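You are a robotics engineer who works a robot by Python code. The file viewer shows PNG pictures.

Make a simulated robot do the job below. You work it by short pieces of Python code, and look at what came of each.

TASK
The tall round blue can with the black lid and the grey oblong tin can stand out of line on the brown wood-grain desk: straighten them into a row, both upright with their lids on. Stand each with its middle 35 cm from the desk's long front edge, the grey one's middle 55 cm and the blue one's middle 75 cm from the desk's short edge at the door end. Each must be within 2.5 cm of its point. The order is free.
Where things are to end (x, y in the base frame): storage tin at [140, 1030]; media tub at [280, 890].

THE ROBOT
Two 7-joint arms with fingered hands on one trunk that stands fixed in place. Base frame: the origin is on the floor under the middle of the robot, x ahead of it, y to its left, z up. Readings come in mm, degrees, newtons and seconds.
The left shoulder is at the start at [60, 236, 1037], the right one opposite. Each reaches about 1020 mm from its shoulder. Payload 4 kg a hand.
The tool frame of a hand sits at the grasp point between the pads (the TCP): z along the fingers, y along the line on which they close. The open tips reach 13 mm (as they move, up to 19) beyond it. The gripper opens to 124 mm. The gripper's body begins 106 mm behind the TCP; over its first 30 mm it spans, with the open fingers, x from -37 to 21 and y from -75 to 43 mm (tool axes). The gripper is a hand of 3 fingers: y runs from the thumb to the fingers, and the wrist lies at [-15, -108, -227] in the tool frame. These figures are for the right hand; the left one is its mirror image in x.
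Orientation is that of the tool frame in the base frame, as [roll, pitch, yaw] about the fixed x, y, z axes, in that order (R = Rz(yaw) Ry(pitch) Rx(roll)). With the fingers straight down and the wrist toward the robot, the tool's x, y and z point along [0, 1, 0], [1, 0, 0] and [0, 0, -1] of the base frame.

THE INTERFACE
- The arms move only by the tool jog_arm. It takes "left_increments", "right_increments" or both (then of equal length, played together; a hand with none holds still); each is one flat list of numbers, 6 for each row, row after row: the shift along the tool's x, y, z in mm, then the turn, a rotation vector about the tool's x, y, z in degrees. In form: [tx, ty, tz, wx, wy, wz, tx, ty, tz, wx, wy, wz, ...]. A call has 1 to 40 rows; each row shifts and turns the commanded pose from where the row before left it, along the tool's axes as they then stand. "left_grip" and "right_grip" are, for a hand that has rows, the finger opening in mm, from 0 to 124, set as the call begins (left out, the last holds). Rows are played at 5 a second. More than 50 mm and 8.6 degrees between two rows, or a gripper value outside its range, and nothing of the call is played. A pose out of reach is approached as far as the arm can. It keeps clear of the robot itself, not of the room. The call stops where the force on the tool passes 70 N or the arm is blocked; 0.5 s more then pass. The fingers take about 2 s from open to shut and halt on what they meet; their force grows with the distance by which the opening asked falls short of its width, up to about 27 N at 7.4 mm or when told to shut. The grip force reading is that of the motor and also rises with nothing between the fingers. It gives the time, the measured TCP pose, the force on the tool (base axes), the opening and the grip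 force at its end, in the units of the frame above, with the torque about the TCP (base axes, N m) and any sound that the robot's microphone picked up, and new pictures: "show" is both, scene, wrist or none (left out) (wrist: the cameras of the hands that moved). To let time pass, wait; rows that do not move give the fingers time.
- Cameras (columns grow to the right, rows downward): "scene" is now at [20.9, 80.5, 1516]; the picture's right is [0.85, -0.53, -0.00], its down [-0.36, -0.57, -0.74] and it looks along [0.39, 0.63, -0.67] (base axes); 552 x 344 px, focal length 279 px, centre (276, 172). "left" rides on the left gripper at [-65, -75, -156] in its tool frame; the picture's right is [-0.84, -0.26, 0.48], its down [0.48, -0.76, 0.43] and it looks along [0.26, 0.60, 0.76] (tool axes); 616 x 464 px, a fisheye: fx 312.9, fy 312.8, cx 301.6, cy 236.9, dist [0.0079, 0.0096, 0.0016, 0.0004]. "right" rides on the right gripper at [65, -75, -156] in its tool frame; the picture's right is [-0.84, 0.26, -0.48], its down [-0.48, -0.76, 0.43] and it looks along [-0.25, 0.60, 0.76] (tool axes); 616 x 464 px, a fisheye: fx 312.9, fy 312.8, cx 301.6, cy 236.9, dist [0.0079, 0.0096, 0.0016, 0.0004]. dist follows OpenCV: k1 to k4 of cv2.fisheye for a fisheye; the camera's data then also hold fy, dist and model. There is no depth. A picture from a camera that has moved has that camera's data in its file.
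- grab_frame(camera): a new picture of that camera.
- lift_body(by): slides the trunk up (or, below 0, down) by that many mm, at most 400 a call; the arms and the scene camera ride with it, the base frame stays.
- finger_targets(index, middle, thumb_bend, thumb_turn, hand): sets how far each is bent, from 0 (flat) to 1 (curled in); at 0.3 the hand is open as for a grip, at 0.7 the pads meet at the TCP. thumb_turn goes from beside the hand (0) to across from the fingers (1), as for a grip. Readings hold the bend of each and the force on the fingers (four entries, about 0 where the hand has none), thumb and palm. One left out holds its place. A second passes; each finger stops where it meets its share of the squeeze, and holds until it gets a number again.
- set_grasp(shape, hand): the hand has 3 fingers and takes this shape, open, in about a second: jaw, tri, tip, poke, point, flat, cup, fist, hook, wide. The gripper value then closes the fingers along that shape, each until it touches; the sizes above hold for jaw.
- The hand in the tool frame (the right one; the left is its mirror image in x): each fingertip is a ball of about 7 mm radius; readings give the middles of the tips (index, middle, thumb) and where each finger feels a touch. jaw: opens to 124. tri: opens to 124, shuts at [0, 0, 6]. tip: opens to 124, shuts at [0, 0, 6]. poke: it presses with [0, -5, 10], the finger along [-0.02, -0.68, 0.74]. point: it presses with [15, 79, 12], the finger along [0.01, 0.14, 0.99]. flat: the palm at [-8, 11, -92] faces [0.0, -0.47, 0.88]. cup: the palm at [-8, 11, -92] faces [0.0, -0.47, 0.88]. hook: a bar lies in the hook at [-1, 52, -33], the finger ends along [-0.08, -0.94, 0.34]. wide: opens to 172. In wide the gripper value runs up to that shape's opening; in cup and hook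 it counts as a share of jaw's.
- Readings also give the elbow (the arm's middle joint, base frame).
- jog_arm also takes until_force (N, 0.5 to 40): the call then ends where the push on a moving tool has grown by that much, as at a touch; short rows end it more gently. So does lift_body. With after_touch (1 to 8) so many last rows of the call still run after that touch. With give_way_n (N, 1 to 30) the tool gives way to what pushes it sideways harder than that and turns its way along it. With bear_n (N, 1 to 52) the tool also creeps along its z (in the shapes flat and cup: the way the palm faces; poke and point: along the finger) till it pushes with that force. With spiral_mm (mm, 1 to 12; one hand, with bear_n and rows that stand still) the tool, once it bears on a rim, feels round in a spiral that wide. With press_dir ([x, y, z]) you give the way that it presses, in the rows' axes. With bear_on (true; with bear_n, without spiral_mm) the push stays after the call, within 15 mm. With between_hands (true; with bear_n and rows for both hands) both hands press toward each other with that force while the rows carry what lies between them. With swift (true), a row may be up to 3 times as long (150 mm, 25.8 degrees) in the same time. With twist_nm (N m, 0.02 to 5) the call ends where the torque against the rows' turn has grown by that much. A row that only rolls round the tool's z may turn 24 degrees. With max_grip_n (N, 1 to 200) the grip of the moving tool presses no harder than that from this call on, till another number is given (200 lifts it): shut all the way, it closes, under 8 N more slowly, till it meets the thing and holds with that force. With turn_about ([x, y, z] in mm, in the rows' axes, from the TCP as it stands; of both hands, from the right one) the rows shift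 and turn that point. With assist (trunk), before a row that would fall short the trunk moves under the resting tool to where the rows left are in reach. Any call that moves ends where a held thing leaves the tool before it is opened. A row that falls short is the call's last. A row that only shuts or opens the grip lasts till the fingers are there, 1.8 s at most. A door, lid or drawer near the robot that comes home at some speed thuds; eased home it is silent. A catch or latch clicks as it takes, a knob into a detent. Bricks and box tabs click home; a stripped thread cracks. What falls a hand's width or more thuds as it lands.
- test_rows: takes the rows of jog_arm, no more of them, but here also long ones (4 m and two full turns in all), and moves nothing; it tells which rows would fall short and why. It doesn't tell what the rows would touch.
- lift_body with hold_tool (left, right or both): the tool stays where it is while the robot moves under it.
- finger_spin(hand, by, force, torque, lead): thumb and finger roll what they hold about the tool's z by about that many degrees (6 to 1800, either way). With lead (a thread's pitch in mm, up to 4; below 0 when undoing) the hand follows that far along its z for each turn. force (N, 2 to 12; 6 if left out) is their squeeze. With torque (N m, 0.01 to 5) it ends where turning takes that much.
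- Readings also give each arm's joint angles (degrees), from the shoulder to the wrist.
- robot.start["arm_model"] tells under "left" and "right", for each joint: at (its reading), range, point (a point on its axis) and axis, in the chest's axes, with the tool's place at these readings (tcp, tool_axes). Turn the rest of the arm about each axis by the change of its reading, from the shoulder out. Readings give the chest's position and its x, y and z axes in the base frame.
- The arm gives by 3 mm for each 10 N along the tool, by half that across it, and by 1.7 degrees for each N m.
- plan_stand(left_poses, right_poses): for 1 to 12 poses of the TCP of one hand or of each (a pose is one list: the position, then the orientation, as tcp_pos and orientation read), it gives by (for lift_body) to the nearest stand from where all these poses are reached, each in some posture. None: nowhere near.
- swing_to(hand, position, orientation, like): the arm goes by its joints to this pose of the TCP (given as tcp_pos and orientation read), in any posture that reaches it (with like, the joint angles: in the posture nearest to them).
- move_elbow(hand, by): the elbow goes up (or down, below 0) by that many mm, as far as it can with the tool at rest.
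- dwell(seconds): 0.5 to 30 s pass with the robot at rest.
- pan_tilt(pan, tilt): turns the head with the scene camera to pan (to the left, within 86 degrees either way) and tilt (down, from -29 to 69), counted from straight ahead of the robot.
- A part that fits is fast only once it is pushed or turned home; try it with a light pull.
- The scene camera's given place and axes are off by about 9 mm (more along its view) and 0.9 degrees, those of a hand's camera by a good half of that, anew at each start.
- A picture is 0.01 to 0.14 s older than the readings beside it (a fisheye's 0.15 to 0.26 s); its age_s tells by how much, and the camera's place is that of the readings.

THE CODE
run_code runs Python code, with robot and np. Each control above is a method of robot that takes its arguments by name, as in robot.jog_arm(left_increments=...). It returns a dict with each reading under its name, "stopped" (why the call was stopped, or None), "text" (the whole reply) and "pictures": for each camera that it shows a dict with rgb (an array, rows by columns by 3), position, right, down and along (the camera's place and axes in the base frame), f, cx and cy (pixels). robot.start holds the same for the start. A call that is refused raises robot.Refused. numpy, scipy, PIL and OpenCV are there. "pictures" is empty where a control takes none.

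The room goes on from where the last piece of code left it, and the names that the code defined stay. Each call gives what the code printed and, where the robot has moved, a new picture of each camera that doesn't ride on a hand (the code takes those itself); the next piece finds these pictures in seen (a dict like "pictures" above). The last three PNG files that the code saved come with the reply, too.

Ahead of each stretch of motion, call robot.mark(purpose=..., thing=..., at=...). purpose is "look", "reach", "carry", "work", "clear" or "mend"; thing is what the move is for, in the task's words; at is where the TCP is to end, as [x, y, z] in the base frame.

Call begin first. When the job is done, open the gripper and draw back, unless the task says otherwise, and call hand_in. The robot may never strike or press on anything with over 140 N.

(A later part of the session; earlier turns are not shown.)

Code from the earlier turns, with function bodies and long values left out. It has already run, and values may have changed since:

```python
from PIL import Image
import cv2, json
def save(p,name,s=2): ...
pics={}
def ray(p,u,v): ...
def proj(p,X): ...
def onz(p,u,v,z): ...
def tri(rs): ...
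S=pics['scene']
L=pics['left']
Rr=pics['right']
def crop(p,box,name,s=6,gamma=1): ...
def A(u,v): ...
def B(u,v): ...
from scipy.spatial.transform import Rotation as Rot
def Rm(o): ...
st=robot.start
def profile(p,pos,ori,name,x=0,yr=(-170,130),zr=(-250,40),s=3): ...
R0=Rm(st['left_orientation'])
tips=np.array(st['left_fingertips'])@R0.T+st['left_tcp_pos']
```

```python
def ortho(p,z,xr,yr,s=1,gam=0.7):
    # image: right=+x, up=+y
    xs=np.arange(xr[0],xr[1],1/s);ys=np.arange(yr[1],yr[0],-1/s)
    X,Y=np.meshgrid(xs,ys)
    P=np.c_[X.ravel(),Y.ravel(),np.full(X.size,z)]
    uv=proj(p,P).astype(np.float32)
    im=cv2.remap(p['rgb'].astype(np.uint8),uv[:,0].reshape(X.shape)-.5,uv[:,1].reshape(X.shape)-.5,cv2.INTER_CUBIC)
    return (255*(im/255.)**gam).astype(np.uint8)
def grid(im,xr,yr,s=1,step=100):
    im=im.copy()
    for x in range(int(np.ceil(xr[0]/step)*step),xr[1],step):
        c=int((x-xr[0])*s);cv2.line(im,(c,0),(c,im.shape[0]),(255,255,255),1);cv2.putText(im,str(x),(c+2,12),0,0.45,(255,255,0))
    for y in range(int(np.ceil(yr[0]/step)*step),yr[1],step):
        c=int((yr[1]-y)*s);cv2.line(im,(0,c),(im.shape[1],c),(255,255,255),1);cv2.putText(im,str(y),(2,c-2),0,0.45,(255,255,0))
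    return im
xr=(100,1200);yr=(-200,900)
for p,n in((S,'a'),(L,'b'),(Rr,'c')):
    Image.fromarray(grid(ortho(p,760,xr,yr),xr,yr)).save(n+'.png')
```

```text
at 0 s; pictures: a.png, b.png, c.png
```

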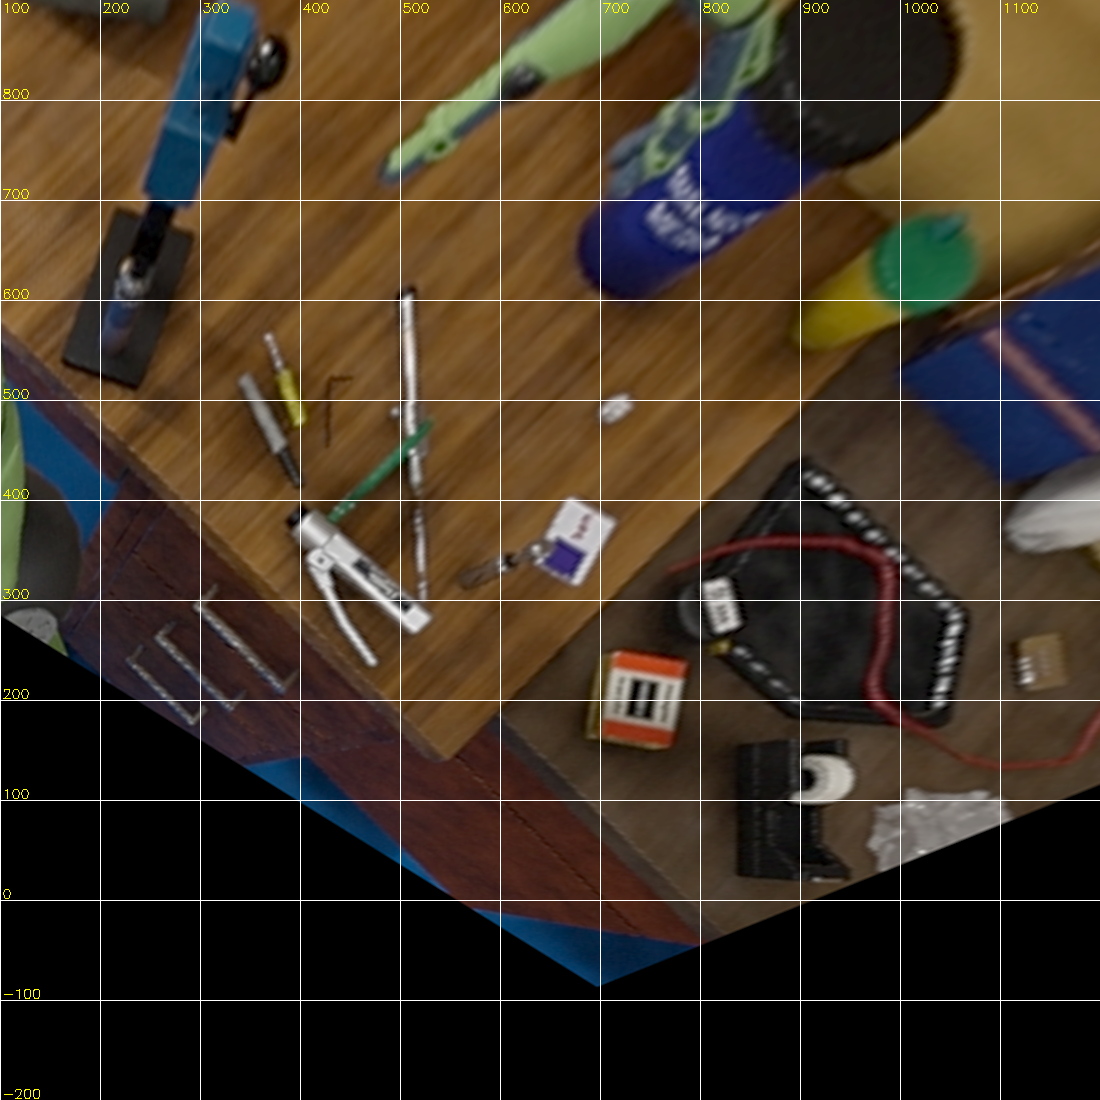

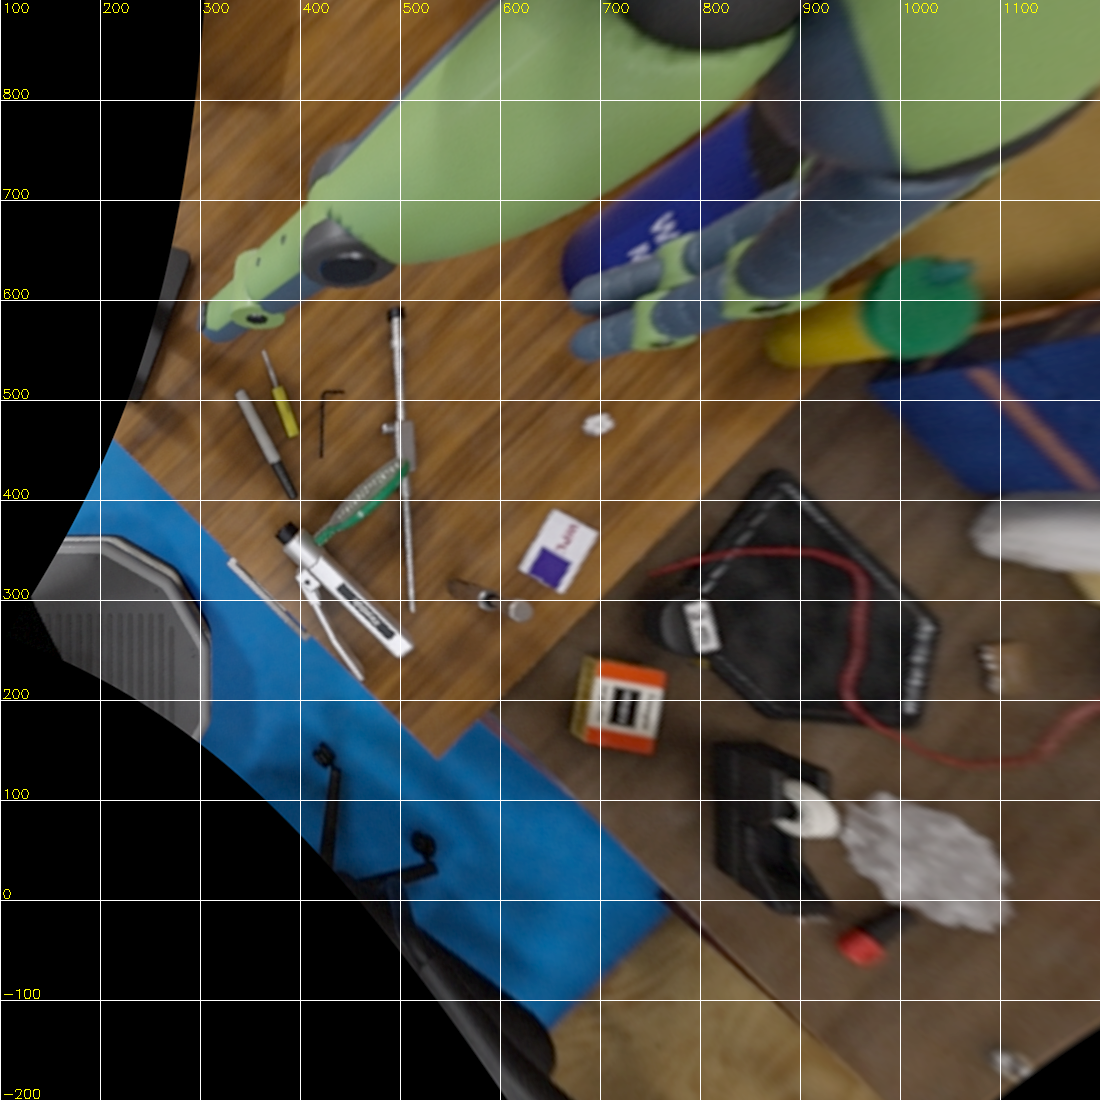

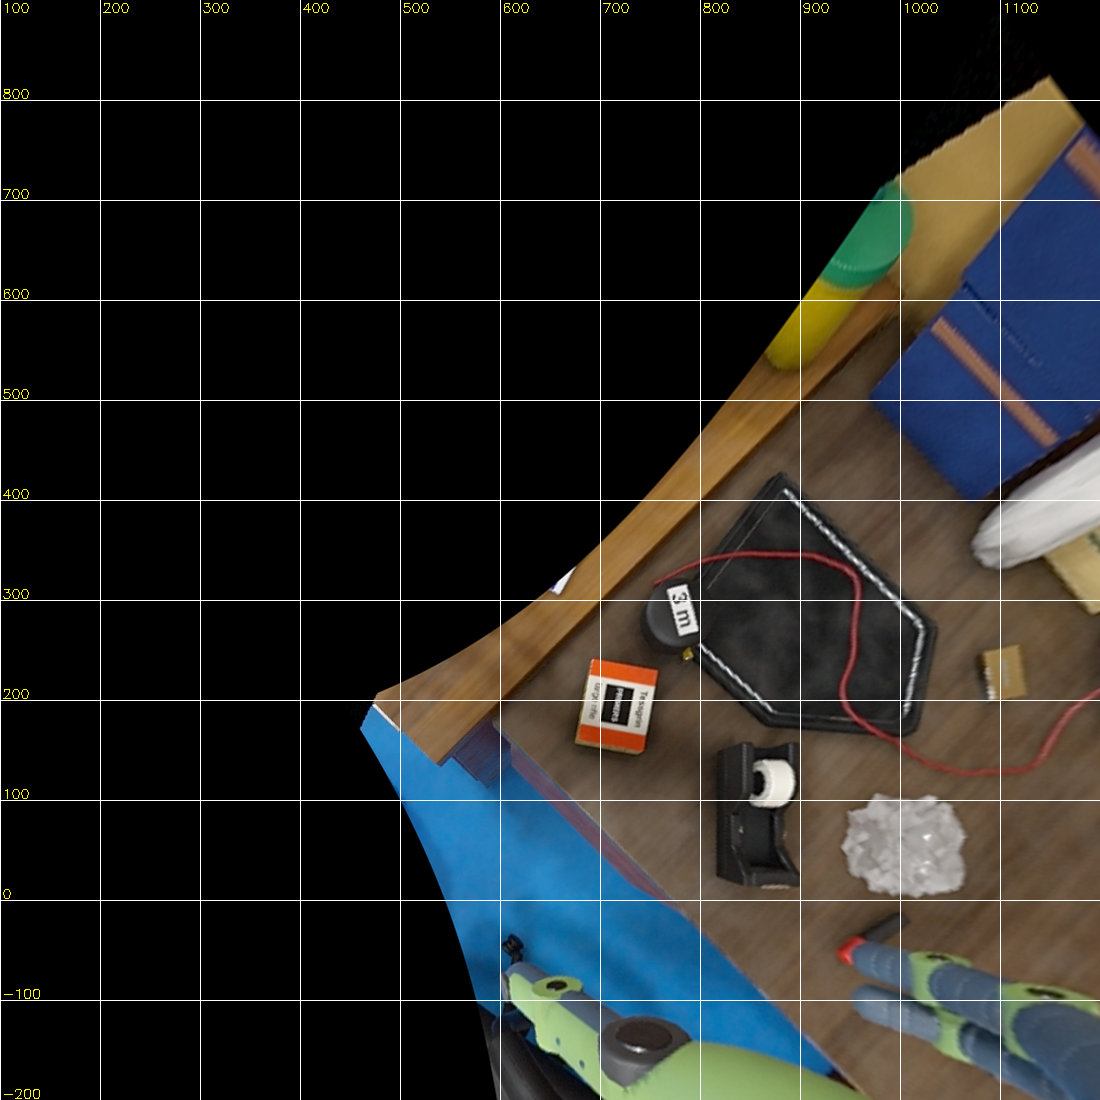

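```python
from scipy.optimize import least_squares
def adj(p,c):
    # c: 3 shifts (cam frame, mm), 3 rot (deg, cam frame)
    Rc=np.c_[p['right'],p['down'],p['along']]
    R2=Rc@Rot.from_rotvec(np.radians(c[3:6])).as_matrix()
    q=dict(p);q['position']=p['position']+Rc@c[:3];q['right'],q['down'],q['along']=R2.T
    return q
P0={'S':S,'L':L,'R':Rr}
feat=[ (dict(S=(578,586),L=(562,592),R=(559,594)),1),(dict(S=(569,497),L=(553,509)),1),(dict(S=(616,522),L=(598,534)),1),
(dict(S=(331,378),L=(323,393)),2),(dict(S=(326,447),L=(321,457)),2),(dict(S=(267,333),L=(264,351)),4),(dict(L=(438,759),R=(440,766)),0),
(dict(S=(616,408),L=(598,424)),None),(dict(S=(688,659),L=(666,670),R=(658,670)),None),(dict(S=(676,747),L=(654,753),R=(645,753)),None),
(dict(S=(722,605),L=(702,627),R=(682,610)),None),(dict(S=(803,458),L=(779,469),R=(782,473)),None),(dict(S=(968,608),L=(940,625),R=(937,628)),None),
(dict(S=(950,724),L=(921,728),R=(916,735)),None),(dict(S=(901,374),L=(868,385),R=(869,398)),None),(dict(S=(719,647),L=(706,662),R=(688,654)),None),(dict(S=(923,263),L=(920,308)),None),
(dict(S=(406,291),L=(396,312)),None)]
obs=[{k:proj(P0[k],[100+v[0],900-v[1],760])[0] for k,v in f.items()} for f,_ in feat]
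R1=Rm(st['right_orientation']);tipsR=np.array(st['right_fingertips'])@R1.T+st['right_tcp_pos']
tipS=np.array([(778,862),(742,835),(405,1003)])/8+[240,50]
tipL=np.array([(583,440),(542,463),(692,848)])/2; tipR=np.array([(622,442),(666,460),(520,862)])/2
X0=np.array([tri([ray(P0[k],*v) for k,v in o.items()])[0] for o in obs])
def res(x):
    cs={k:x[6*i:6*i+6] for i,k in enumerate('SLR')}; zd=x[18]; X=x[19:].reshape(-1,3)
    Q={k:adj(P0[k],cs[k]) for k in cs}; r=[]
    for o,Xi,(f,h) in zip(obs,X,feat):
        for k,v in o.items(): r+=list((proj(Q[k],Xi)[0]-v)/0.7)
        if h is not None: r.append((Xi[2]-zd-h)/1)
    r+=list(((proj(Q['S'],tips)-tipS)/1.0).ravel())
    r+=list(((proj(Q['L'],tips)-tipL)/4).ravel())+list(((proj(Q['R'],tipsR)-tipR)/4).ravel())
    r+=list(cs['S']/[5,5,8,.55,.55,.55])+list(cs['L']/[3,3,4,.35,.35,.35])+list(cs['R']/[3,3,4,.35,.35,.35])
    return np.array(r)
sol=least_squares(res,np.r_[np.zeros(18),760,X0.ravel()],loss='soft_l1')
np.set_printoptions(precision=2,suppress=True)
print(sol.x[:18].reshape(3,6),sol.x[18],np.sqrt(np.mean(sol.fun**2)))
cov=np.linalg.inv(sol.jac.T@sol.jac);print(np.sqrt(np.diag(cov))[:19])
cS,cL,cR=sol.x[:18].reshape(3,6);zd=sol.x[18]
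S1=adj(S,cS);L1=adj(L,cL)
np.set_printoptions(precision=1,suppress=True)
print(sol.x[19:].reshape(-1,3))
n=np.array([1,1,0])/2**.5;t=np.array([-1,1,0])/2**.5
for nm,q in [('front',(1288,887)),('front',(645,757)),('back',(440,342)),('back',(800,388)),('back',(1160,430)),('left',(315,350)),('left',(255,395))]:
    X=onz(S1,q[0]/3,q[1]/3,zd);print(nm,X,X@n,X@t)
print('targets',np.array([140,1030,0])@n,np.array([140,1030,0])@t,np.array([280,890,0])@t)
print('tin bottom',onz(S1,*A(272,605),zd),onz(S1,*A(566,530),zd))
for h in (130,150,170):
    print(h,[onz(S1,*A(*q),zd+h) for q in [(143,220),(478,143),(532,275),(183,362)]])
```

```text
[[ 0.82  7.03 13.02 -0.54  0.2   0.54]
 [-2.71  0.02 -1.84 -0.11  0.42  0.25]
 [ 0.78 -1.3   2.83  0.02  0.16 -0.1 ]] 752.2699578574897 0.6123779913180311
[3.29 5.21 6.12 0.4  0.28 0.26 2.15 1.78 2.48 0.25 0.34 0.29 1.61 1.71
 2.84 0.29 0.34 0.27 4.85]
[[ 663.3  305.6  753.8]
 [ 655.4  389.8  753.3]
 [ 700.7  364.3  753.4]
 [ 422.5  508.8  754.3]
 [ 419.9  443.6  754.2]
 [ 362.2  551.5  756.3]
 [ 541.4  132.9  751.6]
 [ 698.   475.   757. ]
 [ 761.   227.8  760.6]
 [ 747.8  144.8  761.9]
 [ 776.2  276.9  779.9]
 [ 888.7  429.5  750.8]
 [1043.2  272.   755.3]
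 [1027.4  164.8  751.4]
 [ 984.6  514.1  744.8]
 [ 786.3  239.4  770.8]
 [ 893.7  556.8  835.2]
 [ 492.6  586.8  763.4]]
front [537.2 136.6 752.3] 476.42687810024285 -283.2362883610759
front [107.3 565.1 752.3] 475.48333824365943 323.73462732165973
back [ 130.6 1488.9  752.3] 1145.160455170256 960.4558791729606
back [ 574.2 1039.   752.3] 1140.7250005472226 328.68461318008326
back [963.9 658.1 752.3] 1146.9263841957613 -216.17550545686325
left [ -52.9 1577.4  752.3] 1077.966080645983 1152.761549983602
left [-152.9 1485.6  752.3] 942.349740881587 1158.593315576619
targets 827.3149339882606 629.3250352560273 431.33513652379395
tin bottom [121.8 889.2 752.3] [259.1 861.4 752.3]
130 [array([ 137.7, 1029.3,  882.3]), array([ 295.8, 1003.7,  882.3]), array([275. , 890.2, 882.3]), array([121.3, 915. , 882.3])]
150 [array([134.1, 998.8, 902.3]), array([287. , 974. , 902.3]), array([266.9, 864.2, 902.3]), array([118.2, 888.2, 902.3])]
170 [array([130.4, 968.3, 922.3]), array([278.2, 944.3, 922.3]), array([258.8, 838.2, 922.3]), array([115. , 861.4, 922.3])]
at 0 s; pictures: none, as the robot has not moved
```

```python
def circ(c,r,z,n=60):
    a=np.linspace(0,2*np.pi,n);return np.c_[c[0]+r*np.cos(a),c[1]+r*np.sin(a),np.full(n,z)]
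def rect(c,l,w,yaw,z):
    u=np.array([np.cos(np.radians(yaw)),np.sin(np.radians(yaw))]);v=np.array([-u[1],u[0]])
    cs=[np.array(c[:2])+a*l/2*u+b*w/2*v for a,b in[(-1,-1),(1,-1),(1,1),(-1,1),(-1,-1)]]
    pts=np.vstack([np.linspace(cs[i],cs[i+1],12) for i in range(4)])
    return np.c_[pts,np.full(len(pts),z)]
def overlay(p,curves,box,name,s=8,gam=0.65):
    a=(255*(p['rgb']/255.)**gam).astype(np.uint8)
    if box is None: box=(0,0,a.shape[1],a.shape[0])
    im=Image.fromarray(a).crop(box); im=np.array(im.resize((im.width*s,im.height*s),Image.BICUBIC))
    for c in curves:
        uv=(proj(p,c)-np.array(box[:2]))*s
        cv2.polylines(im,[np.round(uv*8).astype(np.int32)],False,(255,40,40),1,cv2.LINE_AA,3)
    Image.fromarray(im).save(name)
def fitcirc(P):
    f=lambda x:np.hypot(P[:,0]-x[0],P[:,1]-x[1])-x[2]
    s=least_squares(f,[P[:,0].mean(),P[:,1].mean(),50]);return s.x,np.abs(s.fun).max()
bot=np.array([onz(S1,*B(*q),zd) for q in [(208,520),(225,560),(265,590),(320,602),(370,595),(405,570)]])
print('bottom',fitcirc(bot))
for h in (160,170,180,190):
    top=np.array([onz(S1,*B(*q),zd+h) for q in [(230,205),(262,160),(310,140),(365,134),(440,146),(500,180),(535,235),(500,285),(400,298),(330,288)]])
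    print(h,fitcirc(top))
botL=np.array([onz(L1,q[0]/2,q[1]/2,zd) for q in [(500,510),(515,511),(530,505),(545,493)]]);print(botL)
tinc=(200,927);ty=-9.5
bc=(723,641)
cur=[rect(tinc,140,100,ty,zd),rect(tinc,152,111,ty,zd+154),rect(tinc,152,111,ty,zd+129),circ(bc,53,zd),circ(bc,66,zd+180),circ(bc,66,zd+157)]
overlay(S1,cur,(150,110,290,260),'a.png');overlay(S1,cur,(310,100,430,200),'b.png');overlay(L1,cur,(180,130,340,280),'c.png',6)
for h in (200,230,260,290): print(h,onz(S1,*A(695,480),zd+h),onz(S1,*A(800,500),zd+h))
print('press',[onz(S1,*A(*q),zd+10) for q in [(645,817),(835,782),(893,1095),(685,1130)]])
```

```text
bottom (array([715.1, 634.3,  50. ]), np.float64(0.6379984909523699))
160 (array([753.2, 664.6,  69. ]), np.float64(1.8863233919407065))
170 (array([740.8, 654.8,  67.8]), np.float64(1.854338748753051))
180 (array([728.4, 644.9,  66.6]), np.float64(1.8223541075290228))
190 (array([716.1, 635.1,  65.5]), np.float64(1.7903694638970933))
[[678.8 671.  752.3]
 [667.6 654.  752.3]
 [664.4 635.9 752.3]
 [667.9 616.5 752.3]]
200 [247.  652.9 952.3] [274.1 622.8 952.3]
230 [234.8 621.9 982.3] [260.5 593.4 982.3]
260 [ 222.7  590.8 1012.3] [ 246.8  564.  1012.3]
290 [ 210.5  559.8 1042.3] [ 233.2  534.6 1042.3]
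press [array([211.7, 671.7, 762.3]), array([288.5, 645.1, 762.3]), array([232.5, 499.9, 762.3]), array([159.6, 528.9, 762.3])]
at 0 s; pictures: a.png, b.png, c.png
```

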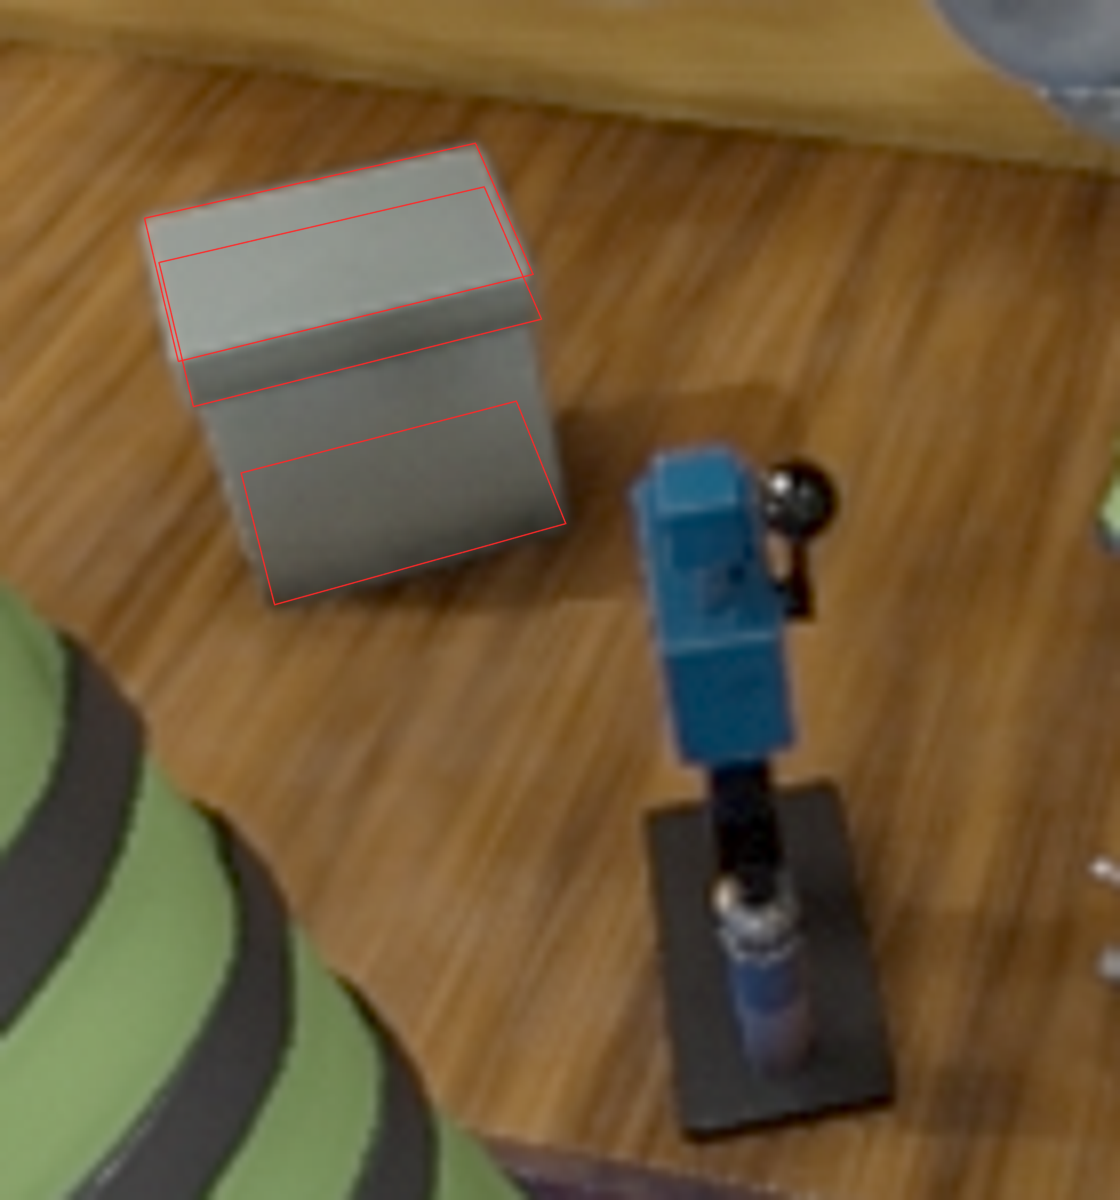

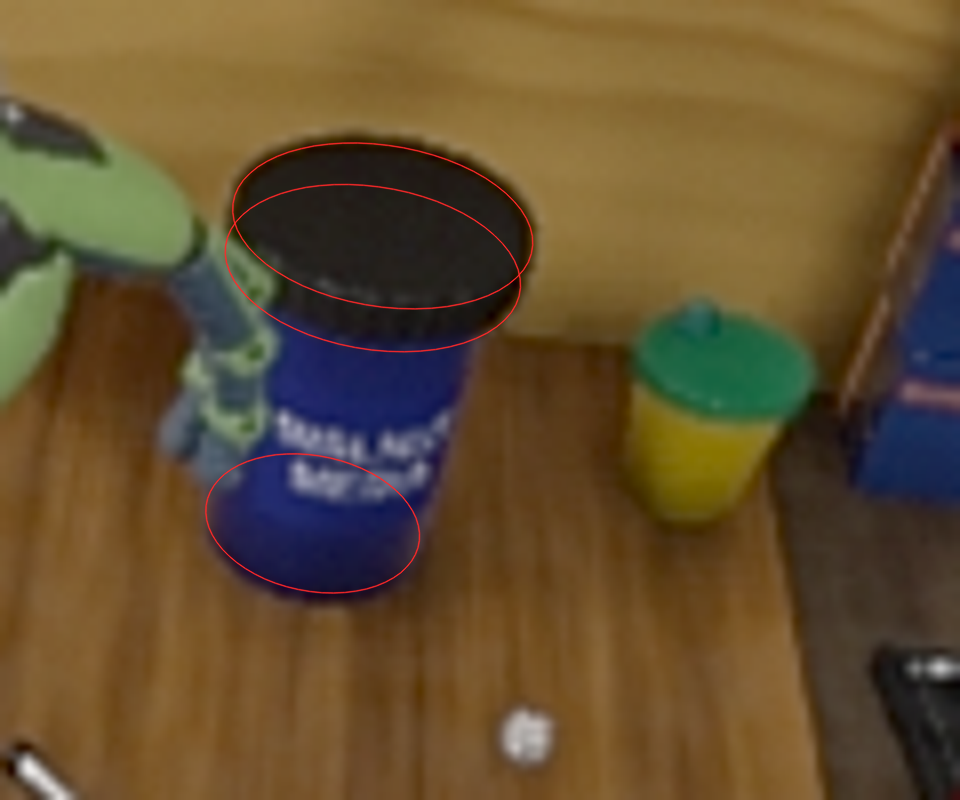

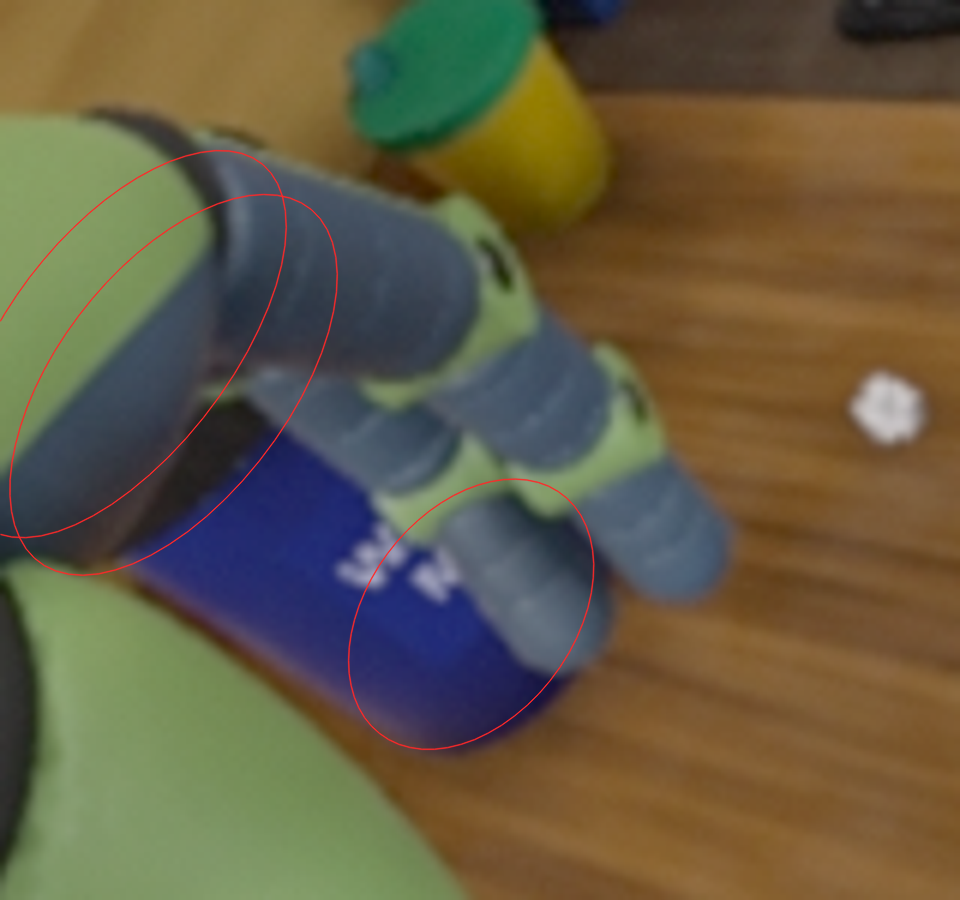

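```python
p0=np.array(st['left_tcp_pos'])
for nm,a,b in [('thumb mcp',(508,833),(578,718)),('thumb ip',(453,950),(670,800)),('idx dip',(808,825),(567,395)),('idx pip',(815,748),(524,350)),('idx mcp',(755,655),(425,325)),('thumb tip',(405,1003),(692,848))]:
    X,e=tri([ray(S1,240+a[0]/8,50+a[1]/8),ray(L1,b[0]/2,b[1]/2)]);print(nm,(X-p0)@R0,e[0])
profile(S1,st['left_tcp_pos'],st['left_orientation'],'a.png',x=-5)
am=st['arm_model']['left']
def fk(q,chest=None):
    if chest is None: chest=np.array(st['chest position'])
    Rc=np.array(st['chest axes']).T
    R=np.eye(3);t=np.zeros(3);pts=[]
    for i in range(7):
        a=np.array(am['axis'][i]);p=np.array(am['point'][i])
        pts.append(R@p+t)
        Ri=Rot.from_rotvec(a/np.linalg.norm(a)*np.radians(q[i]-am['at'][i])).as_matrix()
        t=t+R@(p-Ri@p);R=R@Ri
    tcp=R@np.array(am['tcp'])+t
    return Rc@tcp+chest,Rc@R@np.array(am['tool_axes']).T,np.array(pts)@Rc.T+chest
print(fk(st['left_joint angles']))
def side(h,pitch=0,roll=0):
    # left hand from the side: z heading h, pitched down, x down
    Rb=np.array([[0,0,1],[0,1,0],[-1,0,0]],float)
    return Rot.from_euler('ZYX',[h,pitch,roll],degrees=True).as_matrix()@Rb
def eul(R): return Rot.from_matrix(R).as_euler('xyz',degrees=True)
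rng=np.array(am['range'])
def ik(p,R,q0,chest=None,w=0.02):
    def f(q):
        P,RR,_=fk(q,chest)
        return np.r_[P-p,Rot.from_matrix(RR@R.T).as_rotvec()*300,w*(q-q0)]
    s=least_squares(f,np.clip(q0,rng[:,0]+1.01,rng[:,1]-1.01),bounds=(rng[:,0]+1,rng[:,1]-1));return s.x,np.linalg.norm(s.fun[:6])
q0=np.array(st['left_joint angles'])
for nm,p,R in [('tin pre',(80,950,830),side(5,15)),('tin',(190,930,820),side(5,15)),('tin end 45',(135,1025,820),side(60,15)),('tin end same',(130,1032,820),side(5,15)),('tin end -45',(130,1040,820),side(-30,15)),('blue',(735,634,830),side(15,15)),('blue end',(300,890,830),side(20,15))]:
    q,e=ik(np.array(p),R,q0);print(nm,q,round(e,1),'elbow',fk(q)[2][3],'wrist',fk(q)[2][5])
```

```text
thumb mcp [-13.  -45.2 -60.9] 0.9295633429825912
thumb ip [ -9.5 -59.7 -21.6] 0.4965277873927219
idx dip [-15.2  71.8 -14.7] 0.35001244276953886
idx pip [-18.1  64.4 -48.2] 0.7536893607307047
idx mcp [-16.1  35.2 -91.9] 0.29873023814852223
thumb tip [ -3.  -71.3  -1.4] 0.42488711858616135
(array([ 377.3,  467.6, 1049.2]), array([[-0.,  1.,  0.],
       [ 1.,  0.,  0.],
       [ 0.,  0., -1.]]), array([[  61.1,  176.5,  875.1],
       [  61.1,  235.5, 1036.8],
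       [  18.2,  260.1, 1145.4],
       [ -50.7,  340.7, 1405.6],
       [  57.7,  400.2, 1386. ],
       [ 269.6,  482.6, 1275.9],
       [ 311.6,  482.6, 1220. ]]))
tin pre [-33.8 -83.  -91.8  80.   13.7  22.3 -29.9] 0.0 elbow [-245.4  488.3  994.7] wrist [-132.7  823.4  874.1]
tin [-38.7 -83.  -92.9  90.   40.3   8.8 -57. ] 0.1 elbow [-222.6  512.1  985.3] wrist [-22.8 803.4 864.1]
tin end 45 [-49.5 -83.  -93.4  96.3  -4.3 -64.1   2.1] 0.0 elbow [-165.8  557.2  968.4] wrist [116.7 778.1 864.2]
tin end same [-49.3 -83.  -91.4  59.6   6.4  26.8 -22.4] 0.0 elbow [-166.4  557.1  970. ] wrist [-82.7 905.4 864.2]
tin end -45 [105.5  77.1  32.5  11.7  50.4  80.1 -26.2] 66.6 elbow [-24.5 617.6 957.3] wrist [-104.4  974.8  882.8]
blue [ 34.3  50.6   6.2  97.8  25.  -66.9  51.6] 0.0 elbow [ 337.6  484.1 1182.8] wrist [547.6 472.3 874.2]
blue end [ 88.6  36.7   7.7 109.5 -27.4 -62.5  81. ] 0.0 elbow [  72.8  589.1 1222.4] wrist [127.4 712.6 874.1]
at 0 s; pictures: a.png
```

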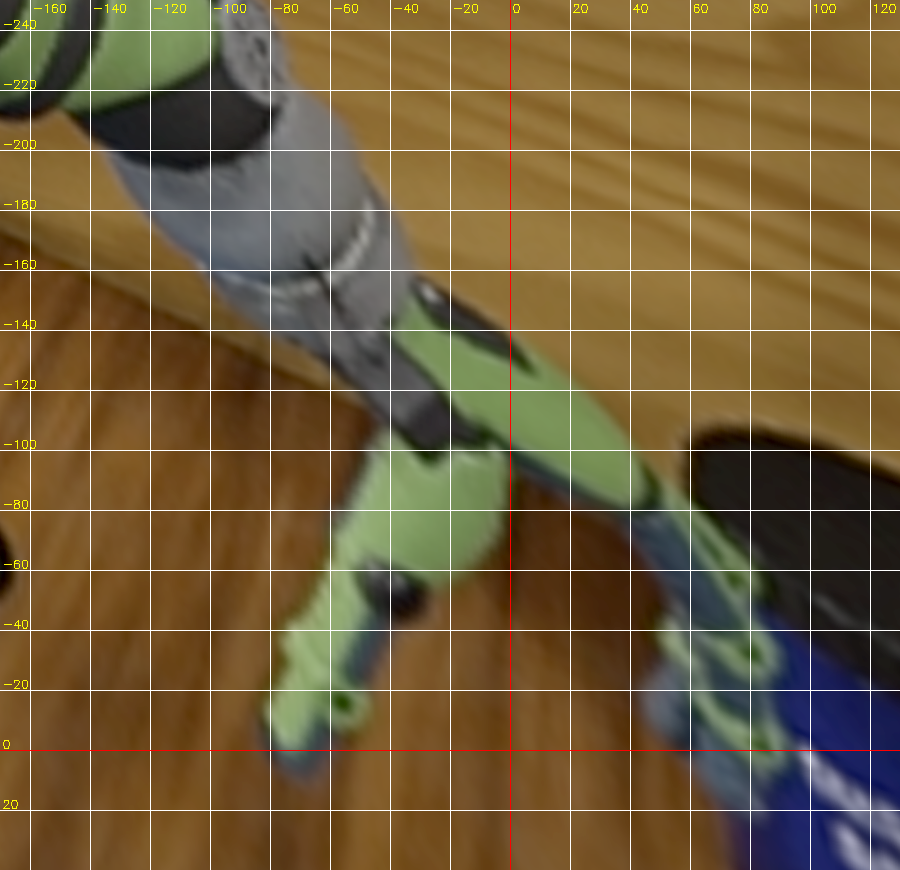

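```python
def allik(p,R,n=60,seed=0):
    rs=np.random.RandomState(seed);out=[]
    for i in range(n):
        q,e=ik(np.array(p),R,rs.uniform(rng[:,0]*.8,rng[:,1]*.8),w=0.003)
        if e<1: out.append(q)
    return out
Pg=(150,935,825);Rg=side(2,15)
sols=allik(Pg,Rg,60)
sols=[q for q in sols if abs(q[4])<100]
sols.sort(key=lambda q:(q[1]>0,fk(q)[2][3][2]))
for q in sols: print(q,'elbow',fk(q)[2][3])
pts=[[0,900,1050],[-130,820,900],[-130,820,1100],[60,940,830],[60,940,1050],[150,800,1100],[0,900,752],[-130,820,752],[-100,700,1150]]
print(np.c_[pts,proj(S1,pts)*3])
print(robot.plan_stand(left_poses=[list(Pg)+list(eul(Rg))])['text'])
```

```text
[-37.1 -83.  -92.1  84.7  15.9  17.2 -33.1] elbow [-230.3  504.7  988.6]
[-37.1 -83.  -92.1  84.7  15.9  17.2 -33.1] elbow [-230.3  504.7  988.6]
[-37.1 -83.  -92.1  84.7  15.9  17.2 -33.1] elbow [-230.3  504.7  988.6]
[-37.1 -83.  -92.1  84.7  15.9  17.2 -33.1] elbow [-230.3  504.7  988.6]
[-37.1 -82.9 -92.2  84.7  16.4  17.3 -33.5] elbow [-230.2  504.9  989.3]
[-37.1 -81.9 -93.4  84.7  20.7  17.6 -36.9] elbow [-229.3  506.7  995. ]
[-37.2 -81.8 -93.4  84.7  20.9  17.6 -37.1] elbow [-229.3  506.8  995.3]
[-37.3 -80.5 -95.   84.7  26.5  18.2 -41.4] elbow [-227.9  509.4 1003.2]
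[-37.5 -78.2 -97.7  84.7  35.1  19.4 -47.8] elbow [-224.9  513.7 1016. ]
[ -38.2  -74.3 -102.6   84.7   48.    22.3  -56.8] elbow [-217.7  521.7 1038.3]
[ -38.8  -72.2 -105.2   84.7   53.6   24.1  -60.4] elbow [-212.9  526.1 1049.6]
[ -44.6  -60.2 -122.9   84.7   78.    36.9  -71.7] elbow [-169.1  553.5 1111.2]
[-99.4 -50.2 146.   84.7 -52.8 -84.3 120.1] elbow [  92.4  620.1 1140.5]
[-99.4 -50.2 146.   84.7 -52.8 -84.3 120.1] elbow [  92.4  620.1 1140.5]
[ -54.9  -51.1 -143.3   84.7  -87.   -50.1  106.7] elbow [-109.1  578.3 1151.4]
[ -56.5  -50.3 -146.    84.7   94.5   51.6  -73.1] elbow [-101.2  581.1 1154.6]
[ -56.4  -50.2 -146.    84.7  -85.5  -51.6  106.9] elbow [-101.2  581.  1154.7]
[  72.2  114.6 -130.3   84.7   38.3  -94.3 -171. ] elbow [146.4 528.2 778.6]
[ 65.9  64.9 -64.7  84.7 -30.9 -98.  135.3] elbow [ 178.8  616.5 1061.2]
[ 78.2  51.6 -38.2  84.7 -50.4 -86.2 121.6] elbow [ 104.6  620.7 1133.4]
[128.   53.   41.9  84.7  89.7  46.9 -73.3] elbow [-124.6  572.7 1143.7]
[128.   53.   41.9  84.7  89.7  46.9 -73.3] elbow [-124.6  572.7 1143.7]
[ 83.6  48.8 -29.   84.7 -55.5 -82.  118.4] elbow [  77.7  618.9 1147.9]
[ 87.1  47.6 -23.3  84.7 -58.4 -79.4 116.7] elbow [  61.4  617.2 1154.7]
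[120.8  49.   29.3  84.7  97.   54.3 -72.8] elbow [ -87.4  585.5 1159.5]
[120.7  48.9  29.2  84.7 -82.9 -54.3 107.2] elbow [ -87.1  585.6 1159.7]
[ 90.5  46.6 -17.9  84.7 -61.  -77.  115.3] elbow [  46.1  615.3 1159.8]
[ 93.4  46.1 -13.4  84.7 -63.2 -75.  114.1] elbow [  33.5  613.5 1163.3]
[[   0.   900.  1050.   353.9  382.9]
 [-130.   820.   900.   286.5  594.5]
 [-130.   820.  1100.   175.1  427.6]
 [  60.   940.   830.   472.9  506. ]
 [  60.   940.  1050.   409.4  346.2]
 [ 150.   800.  1100.   527.1  338.6]
 [   0.   900.   752.   450.7  590.9]
 [-130.   820.   752.   347.4  685.7]
 [-100.   700.  1150.   195.4  443.5]]
by: 0.0
at 0 s; pictures: scene
```

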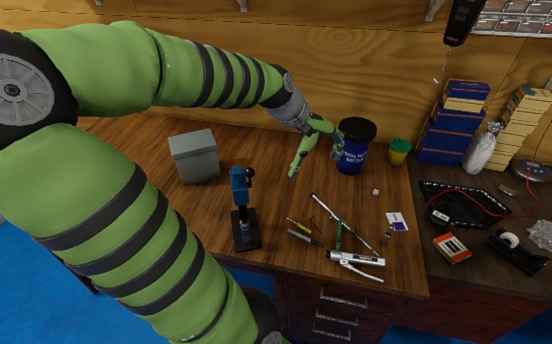

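```python
from scipy.spatial.transform import Slerp
def simswing(qa,qb,n=11):
    for s in np.linspace(0,1,n):
        P,R,pts=fk(qa+(qb-qa)*s)
        print('%.1f'%s,P,'z',np.round(R[:,2]*10),'x',np.round(R[:,0]*10),'wrist',pts[5],'elbow',pts[3])
Ph=np.array([85,935,1030.]);Rh=side(2,15)
for seed in ([115,40,25,90,-80,-45,105],[115,40,25,90,95,45,-73],[-35,-60,-90,90,40,20,-50]):
    q,e=ik(Ph,Rh,np.array(seed,float));print(q,e);simswing(q0,q,9)
def path_rows(P,R,wps,step=40,ang=7.5):
    # straight segments through waypoints -> tool-frame rows
    rows=[]
    for P2,R2 in wps:
        P2=np.array(P2,float)
        a=np.degrees(Rot.from_matrix(R.T@R2).magnitude());n=int(max(1,np.ceil(np.linalg.norm(P2-P)/step),np.ceil(a/ang)))
        sl=Slerp([0,1],Rot.from_matrix([R,R2]));Pa=P.copy()
        for i in range(1,n+1):
            Pn=Pa+(P2-Pa)*i/n;Rn=sl(i/n).as_matrix()
            rows.append(np.r_[R.T@(Pn-P),Rot.from_matrix(R.T@Rn).as_rotvec(degrees=True)]);P,R=Pn,Rn
    return [float(x) for x in np.ravel(rows)]
rows=path_rows(p0,R0,[((250,700,1110),Slerp([0,1],Rot.from_matrix([R0,Rh]))(0.5).as_matrix()),(Ph,Rh),((85,935,830),Rh),(Pg,Rg),((105,995,825),side(57,15))],50,8.5)
print(len(rows)/6);print(robot.test_rows(left_increments=rows)['text'])
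```

```text
[126.1  27.8  22.9  85.8 -88.2 -62.8 130.7] 0.004739041524228961
0.0 [ 377.3  467.6 1049.2] z [  0.   0. -10.] x [-0. 10.  0.] wrist [ 269.6  482.6 1275.9] elbow [ -50.7  340.7 1405.6]
0.1 [ 394.7  576.  1046.9] z [  0.   1. -10.] x [-4.  9.  1.] wrist [ 280.4  529.8 1266. ] elbow [  -3.1  339.3 1417.2]
0.2 [ 400.2  679.3 1047.8] z [  1.   2. -10.] x [-7.  8.  0.] wrist [ 279.5  584.7 1247. ] elbow [  39.2  355.  1417.4]
0.4 [ 393.3  771.7 1048.1] z [ 3.  2. -9.] x [-8.  6. -1.] wrist [ 261.8  644.3 1220.5] elbow [  69.4  384.4 1407.4]
0.5 [ 371.5  848.2 1045.3] z [ 4.  3. -9.] x [-8.  5. -3.] wrist [ 223.8  703.9 1188.8] elbow [  82.3  422.3 1389.3]
0.6 [ 331.4  905.  1039.5] z [ 6.  3. -8.] x [-8.  4. -5.] wrist [ 163.7  757.6 1155.1] elbow [  75.2  462.  1365.6]
0.8 [ 270.   939.4 1032.9] z [ 8.  2. -6.] x [-6.  3. -7.] wrist [  81.8  798.9 1122.6] elbow [  47.9  496.4 1339.1]
0.9 [ 186.9  949.8 1028.8] z [ 9.  1. -5.] x [-5.  2. -9.] wrist [ -19.   821.5 1094.7] elbow [   2.9  518.8 1312.4]
1.0 [  85.  935. 1030.] z [10.  0. -3.] x [ -3.  -0. -10.] wrist [-134.   819.6 1074. ] elbow [ -54.9  523.7 1287.9]
[126.9  28.   24.   85.8  91.4  62.4 -49.3] 0.004036418906606414
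0.0 [ 377.3  467.6 1049.2] z [  0.   0. -10.] x [-0. 10.  0.] wrist [ 269.6  482.6 1275.9] elbow [ -50.7  340.7 1405.6]
0.1 [ 379.8  499.3 1037. ] z [ -0.  -2. -10.] x [-2. 10. -1.] wrist [ 280.7  529.5 1266.1] elbow [  -2.8  339.2 1417.3]
0.2 [ 384.   536.8 1023. ] z [-0. -3. -9.] x [-4.  9. -3.] wrist [ 280.2  584.4 1247. ] elbow [  39.6  355.  1417.4]
0.4 [ 385.1  584.2 1008.8] z [ 1. -5. -9.] x [-5.  7. -4.] wrist [ 262.8  644.  1220.2] elbow [  69.8  384.7 1407.3]
0.5 [376.5 643.8 996.8] z [ 3. -5. -8.] x [-6.  5. -6.] wrist [ 225.   703.8 1188.4] elbow [  82.5  422.8 1389. ]
0.6 [350.2 715.4 989.9] z [ 5. -5. -7.] x [-6.  3. -7.] wrist [ 164.8  757.7 1154.5] elbow [  74.9  462.6 1365.2]
0.8 [297.4 794.9 991.2] z [ 7. -4. -6.] x [-6.  1. -8.] wrist [  82.7  799.1 1122.1] elbow [  46.9  496.9 1338.6]
0.9 [ 210.3  873.  1003.6] z [ 9. -2. -4.] x [-4.  0. -9.] wrist [ -18.6  821.8 1094.3] elbow [   1.3  518.9 1312. ]
1.0 [  85.  935. 1030.] z [10.  0. -3.] x [ -3.  -0. -10.] wrist [-134.1  819.7 1074.1] elbow [ -57.1  523.1 1287.6]
[-24.9 -54.1 -96.4  85.8  43.1  31.1 -31.6] 0.00437124510245675
0.0 [ 377.3  467.6 1049.2] z [  0.   0. -10.] x [-0. 10.  0.] wrist [ 269.6  482.6 1275.9] elbow [ -50.7  340.7 1405.6]
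0.1 [ 375.7  520.8 1097.9] z [  2.  -1. -10.] x [-2. 10. -1.] wrist [ 230.   532.3 1302.6] elbow [ -81.9  347.6 1392.6]
0.2 [ 359.4  579.5 1140.6] z [ 3. -1. -9.] x [-3.  9. -2.] wrist [ 180.5  583.3 1317.3] elbow [-112.   358.3 1375.3]
0.4 [ 329.5  642.7 1171.5] z [ 5. -2. -8.] x [-4.  8. -4.] wrist [ 124.4  634.1 1316.7] elbow [-139.8  372.6 1353.8]
0.5 [ 288.2  708.4 1185.7] z [ 7. -2. -7.] x [-4.  7. -6.] wrist [  65.2  683.  1299.1] elbow [-164.5  389.9 1328.2]
0.6 [ 239.1  774.  1179.3] z [ 8. -2. -6.] x [-4.  5. -7.] wrist [   6.8  728.1 1264. ] elbow [-185.2  409.6 1298.8]
0.8 [ 186.3  836.1 1150.6] z [ 9. -1. -5.] x [-4.  4. -8.] wrist [ -47.4  767.2 1212.8] elbow [-201.2  431.  1266.2]
0.9 [ 133.9  890.9 1099.9] z [ 9. -0. -3.] x [-3.  2. -9.] wrist [ -94.8  798.2 1148.2] elbow [-211.9  453.3 1230.8]
1.0 [  85.  935. 1030.] z [10.  0. -3.] x [ -3.  -0. -10.] wrist [-134.1  819.7 1074.1] elbow [-217.2  475.6 1193.4]
27.0
left hand would fall short: row 26, 27 (row 26: joint 5 at its end (1 is at the shoulder); short by 10.0 mm and 7.0 degrees; another posture of the arm reaches the last pose; with assist the robot looks for a place from which the rows are in reach)
left fingertips at the last pose, as now bent (base frame): [[50.0, 1036.0, 833.0], [48.0, 1033.0, 817.0], [163.0, 957.0, 826.0]]
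at 0 s; pictures: scene
```

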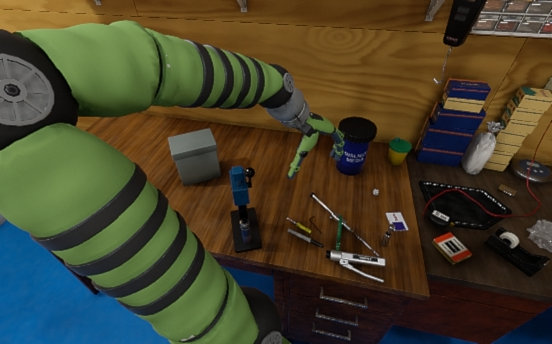

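```python
Ph=np.array([80,940,1020.]);Rh=side(2,15)
qh,e=ik(Ph,Rh,np.array([112,30,5,88,-75,-65,128.]));print(qh,e)
robot.mark(purpose='reach',thing='grey oblong tin can',at=[float(x) for x in Ph])
r=robot.swing_to(hand='left',position=[float(x) for x in Ph],orientation=[float(x) for x in eul(Rh)],like=[float(x) for x in qh])
print(r['text'])
def shot(c):
    p=robot.grab_frame(camera=c)['pictures'][c]
    return p
L2=shot('left');S2=shot('scene')
save(L2,'a.png',2);save(S2,'b.png',3)
```

```text
[112.9  28.    3.9  84.4 -81.7 -69.6 131.1] 0.0014362642540842346
t: 5.4
left_tcp_pos: [79.9, 939.4, 1019.1]
left_orientation: [-179.3, 75.0, -177.1]
left_contact_force: [0.0, 0.1, -0.7]
left_ft_torque: [0.01, 0.0, -0.01]
left_gripper_width: 123.7
left_grip_force: 0.2
left_shape: jaw
left_bend: [0.3, 0.3, 0.3, 0.98]
left_finger forces: [0.0, 0.1, 0.0, 0.0, 0.0, 0.0]
left_fingertips: [[-8.2, 68.6, 5.1], [9.0, 69.2, 4.8], [0.3, -69.1, 1.9]]
left_joint angles: [110.5, 27.5, 0.5, 85.1, -80.4, -70.7, 131.2]
left_elbow: [-16.5, 544.5, 1278.7]
right_tcp_pos: [688.0, 17.7, 1006.5]
right_orientation: [-179.9, 0.1, 90.0]
right_contact_force: [-0.5, 0.1, 0.1]
right_ft_torque: [0.01, 0.02, 0.0]
right_gripper_width: 123.6
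right_grip_force: 0.1
right_shape: jaw
right_bend: [0.3, 0.3, 0.3, 0.98]
right_finger forces: [0.1, 0.0, 0.0, 0.0, 0.0, 0.0]
right_fingertips: [[8.2, 68.7, 5.2], [-8.6, 69.7, 4.0], [-0.4, -69.3, 1.7]]
right_joint angles: [-57.3, 44.8, -43.3, 89.0, -8.1, 29.1, 29.9]
right_elbow: [246.2, -97.1, 1366.6]
trunk travel left (down, up): [-400.0, 190.0]
chest position: [0.8, 2.5, 1036.7]
chest axes: [[1.0, 0.0, -0.0007], [0.0, 1.0, -0.002], [0.0007, 0.002, 1.0]]
head pan, tilt: [58.1, 42.3]
at 5 s; pictures: scene, a.png, b.png
```

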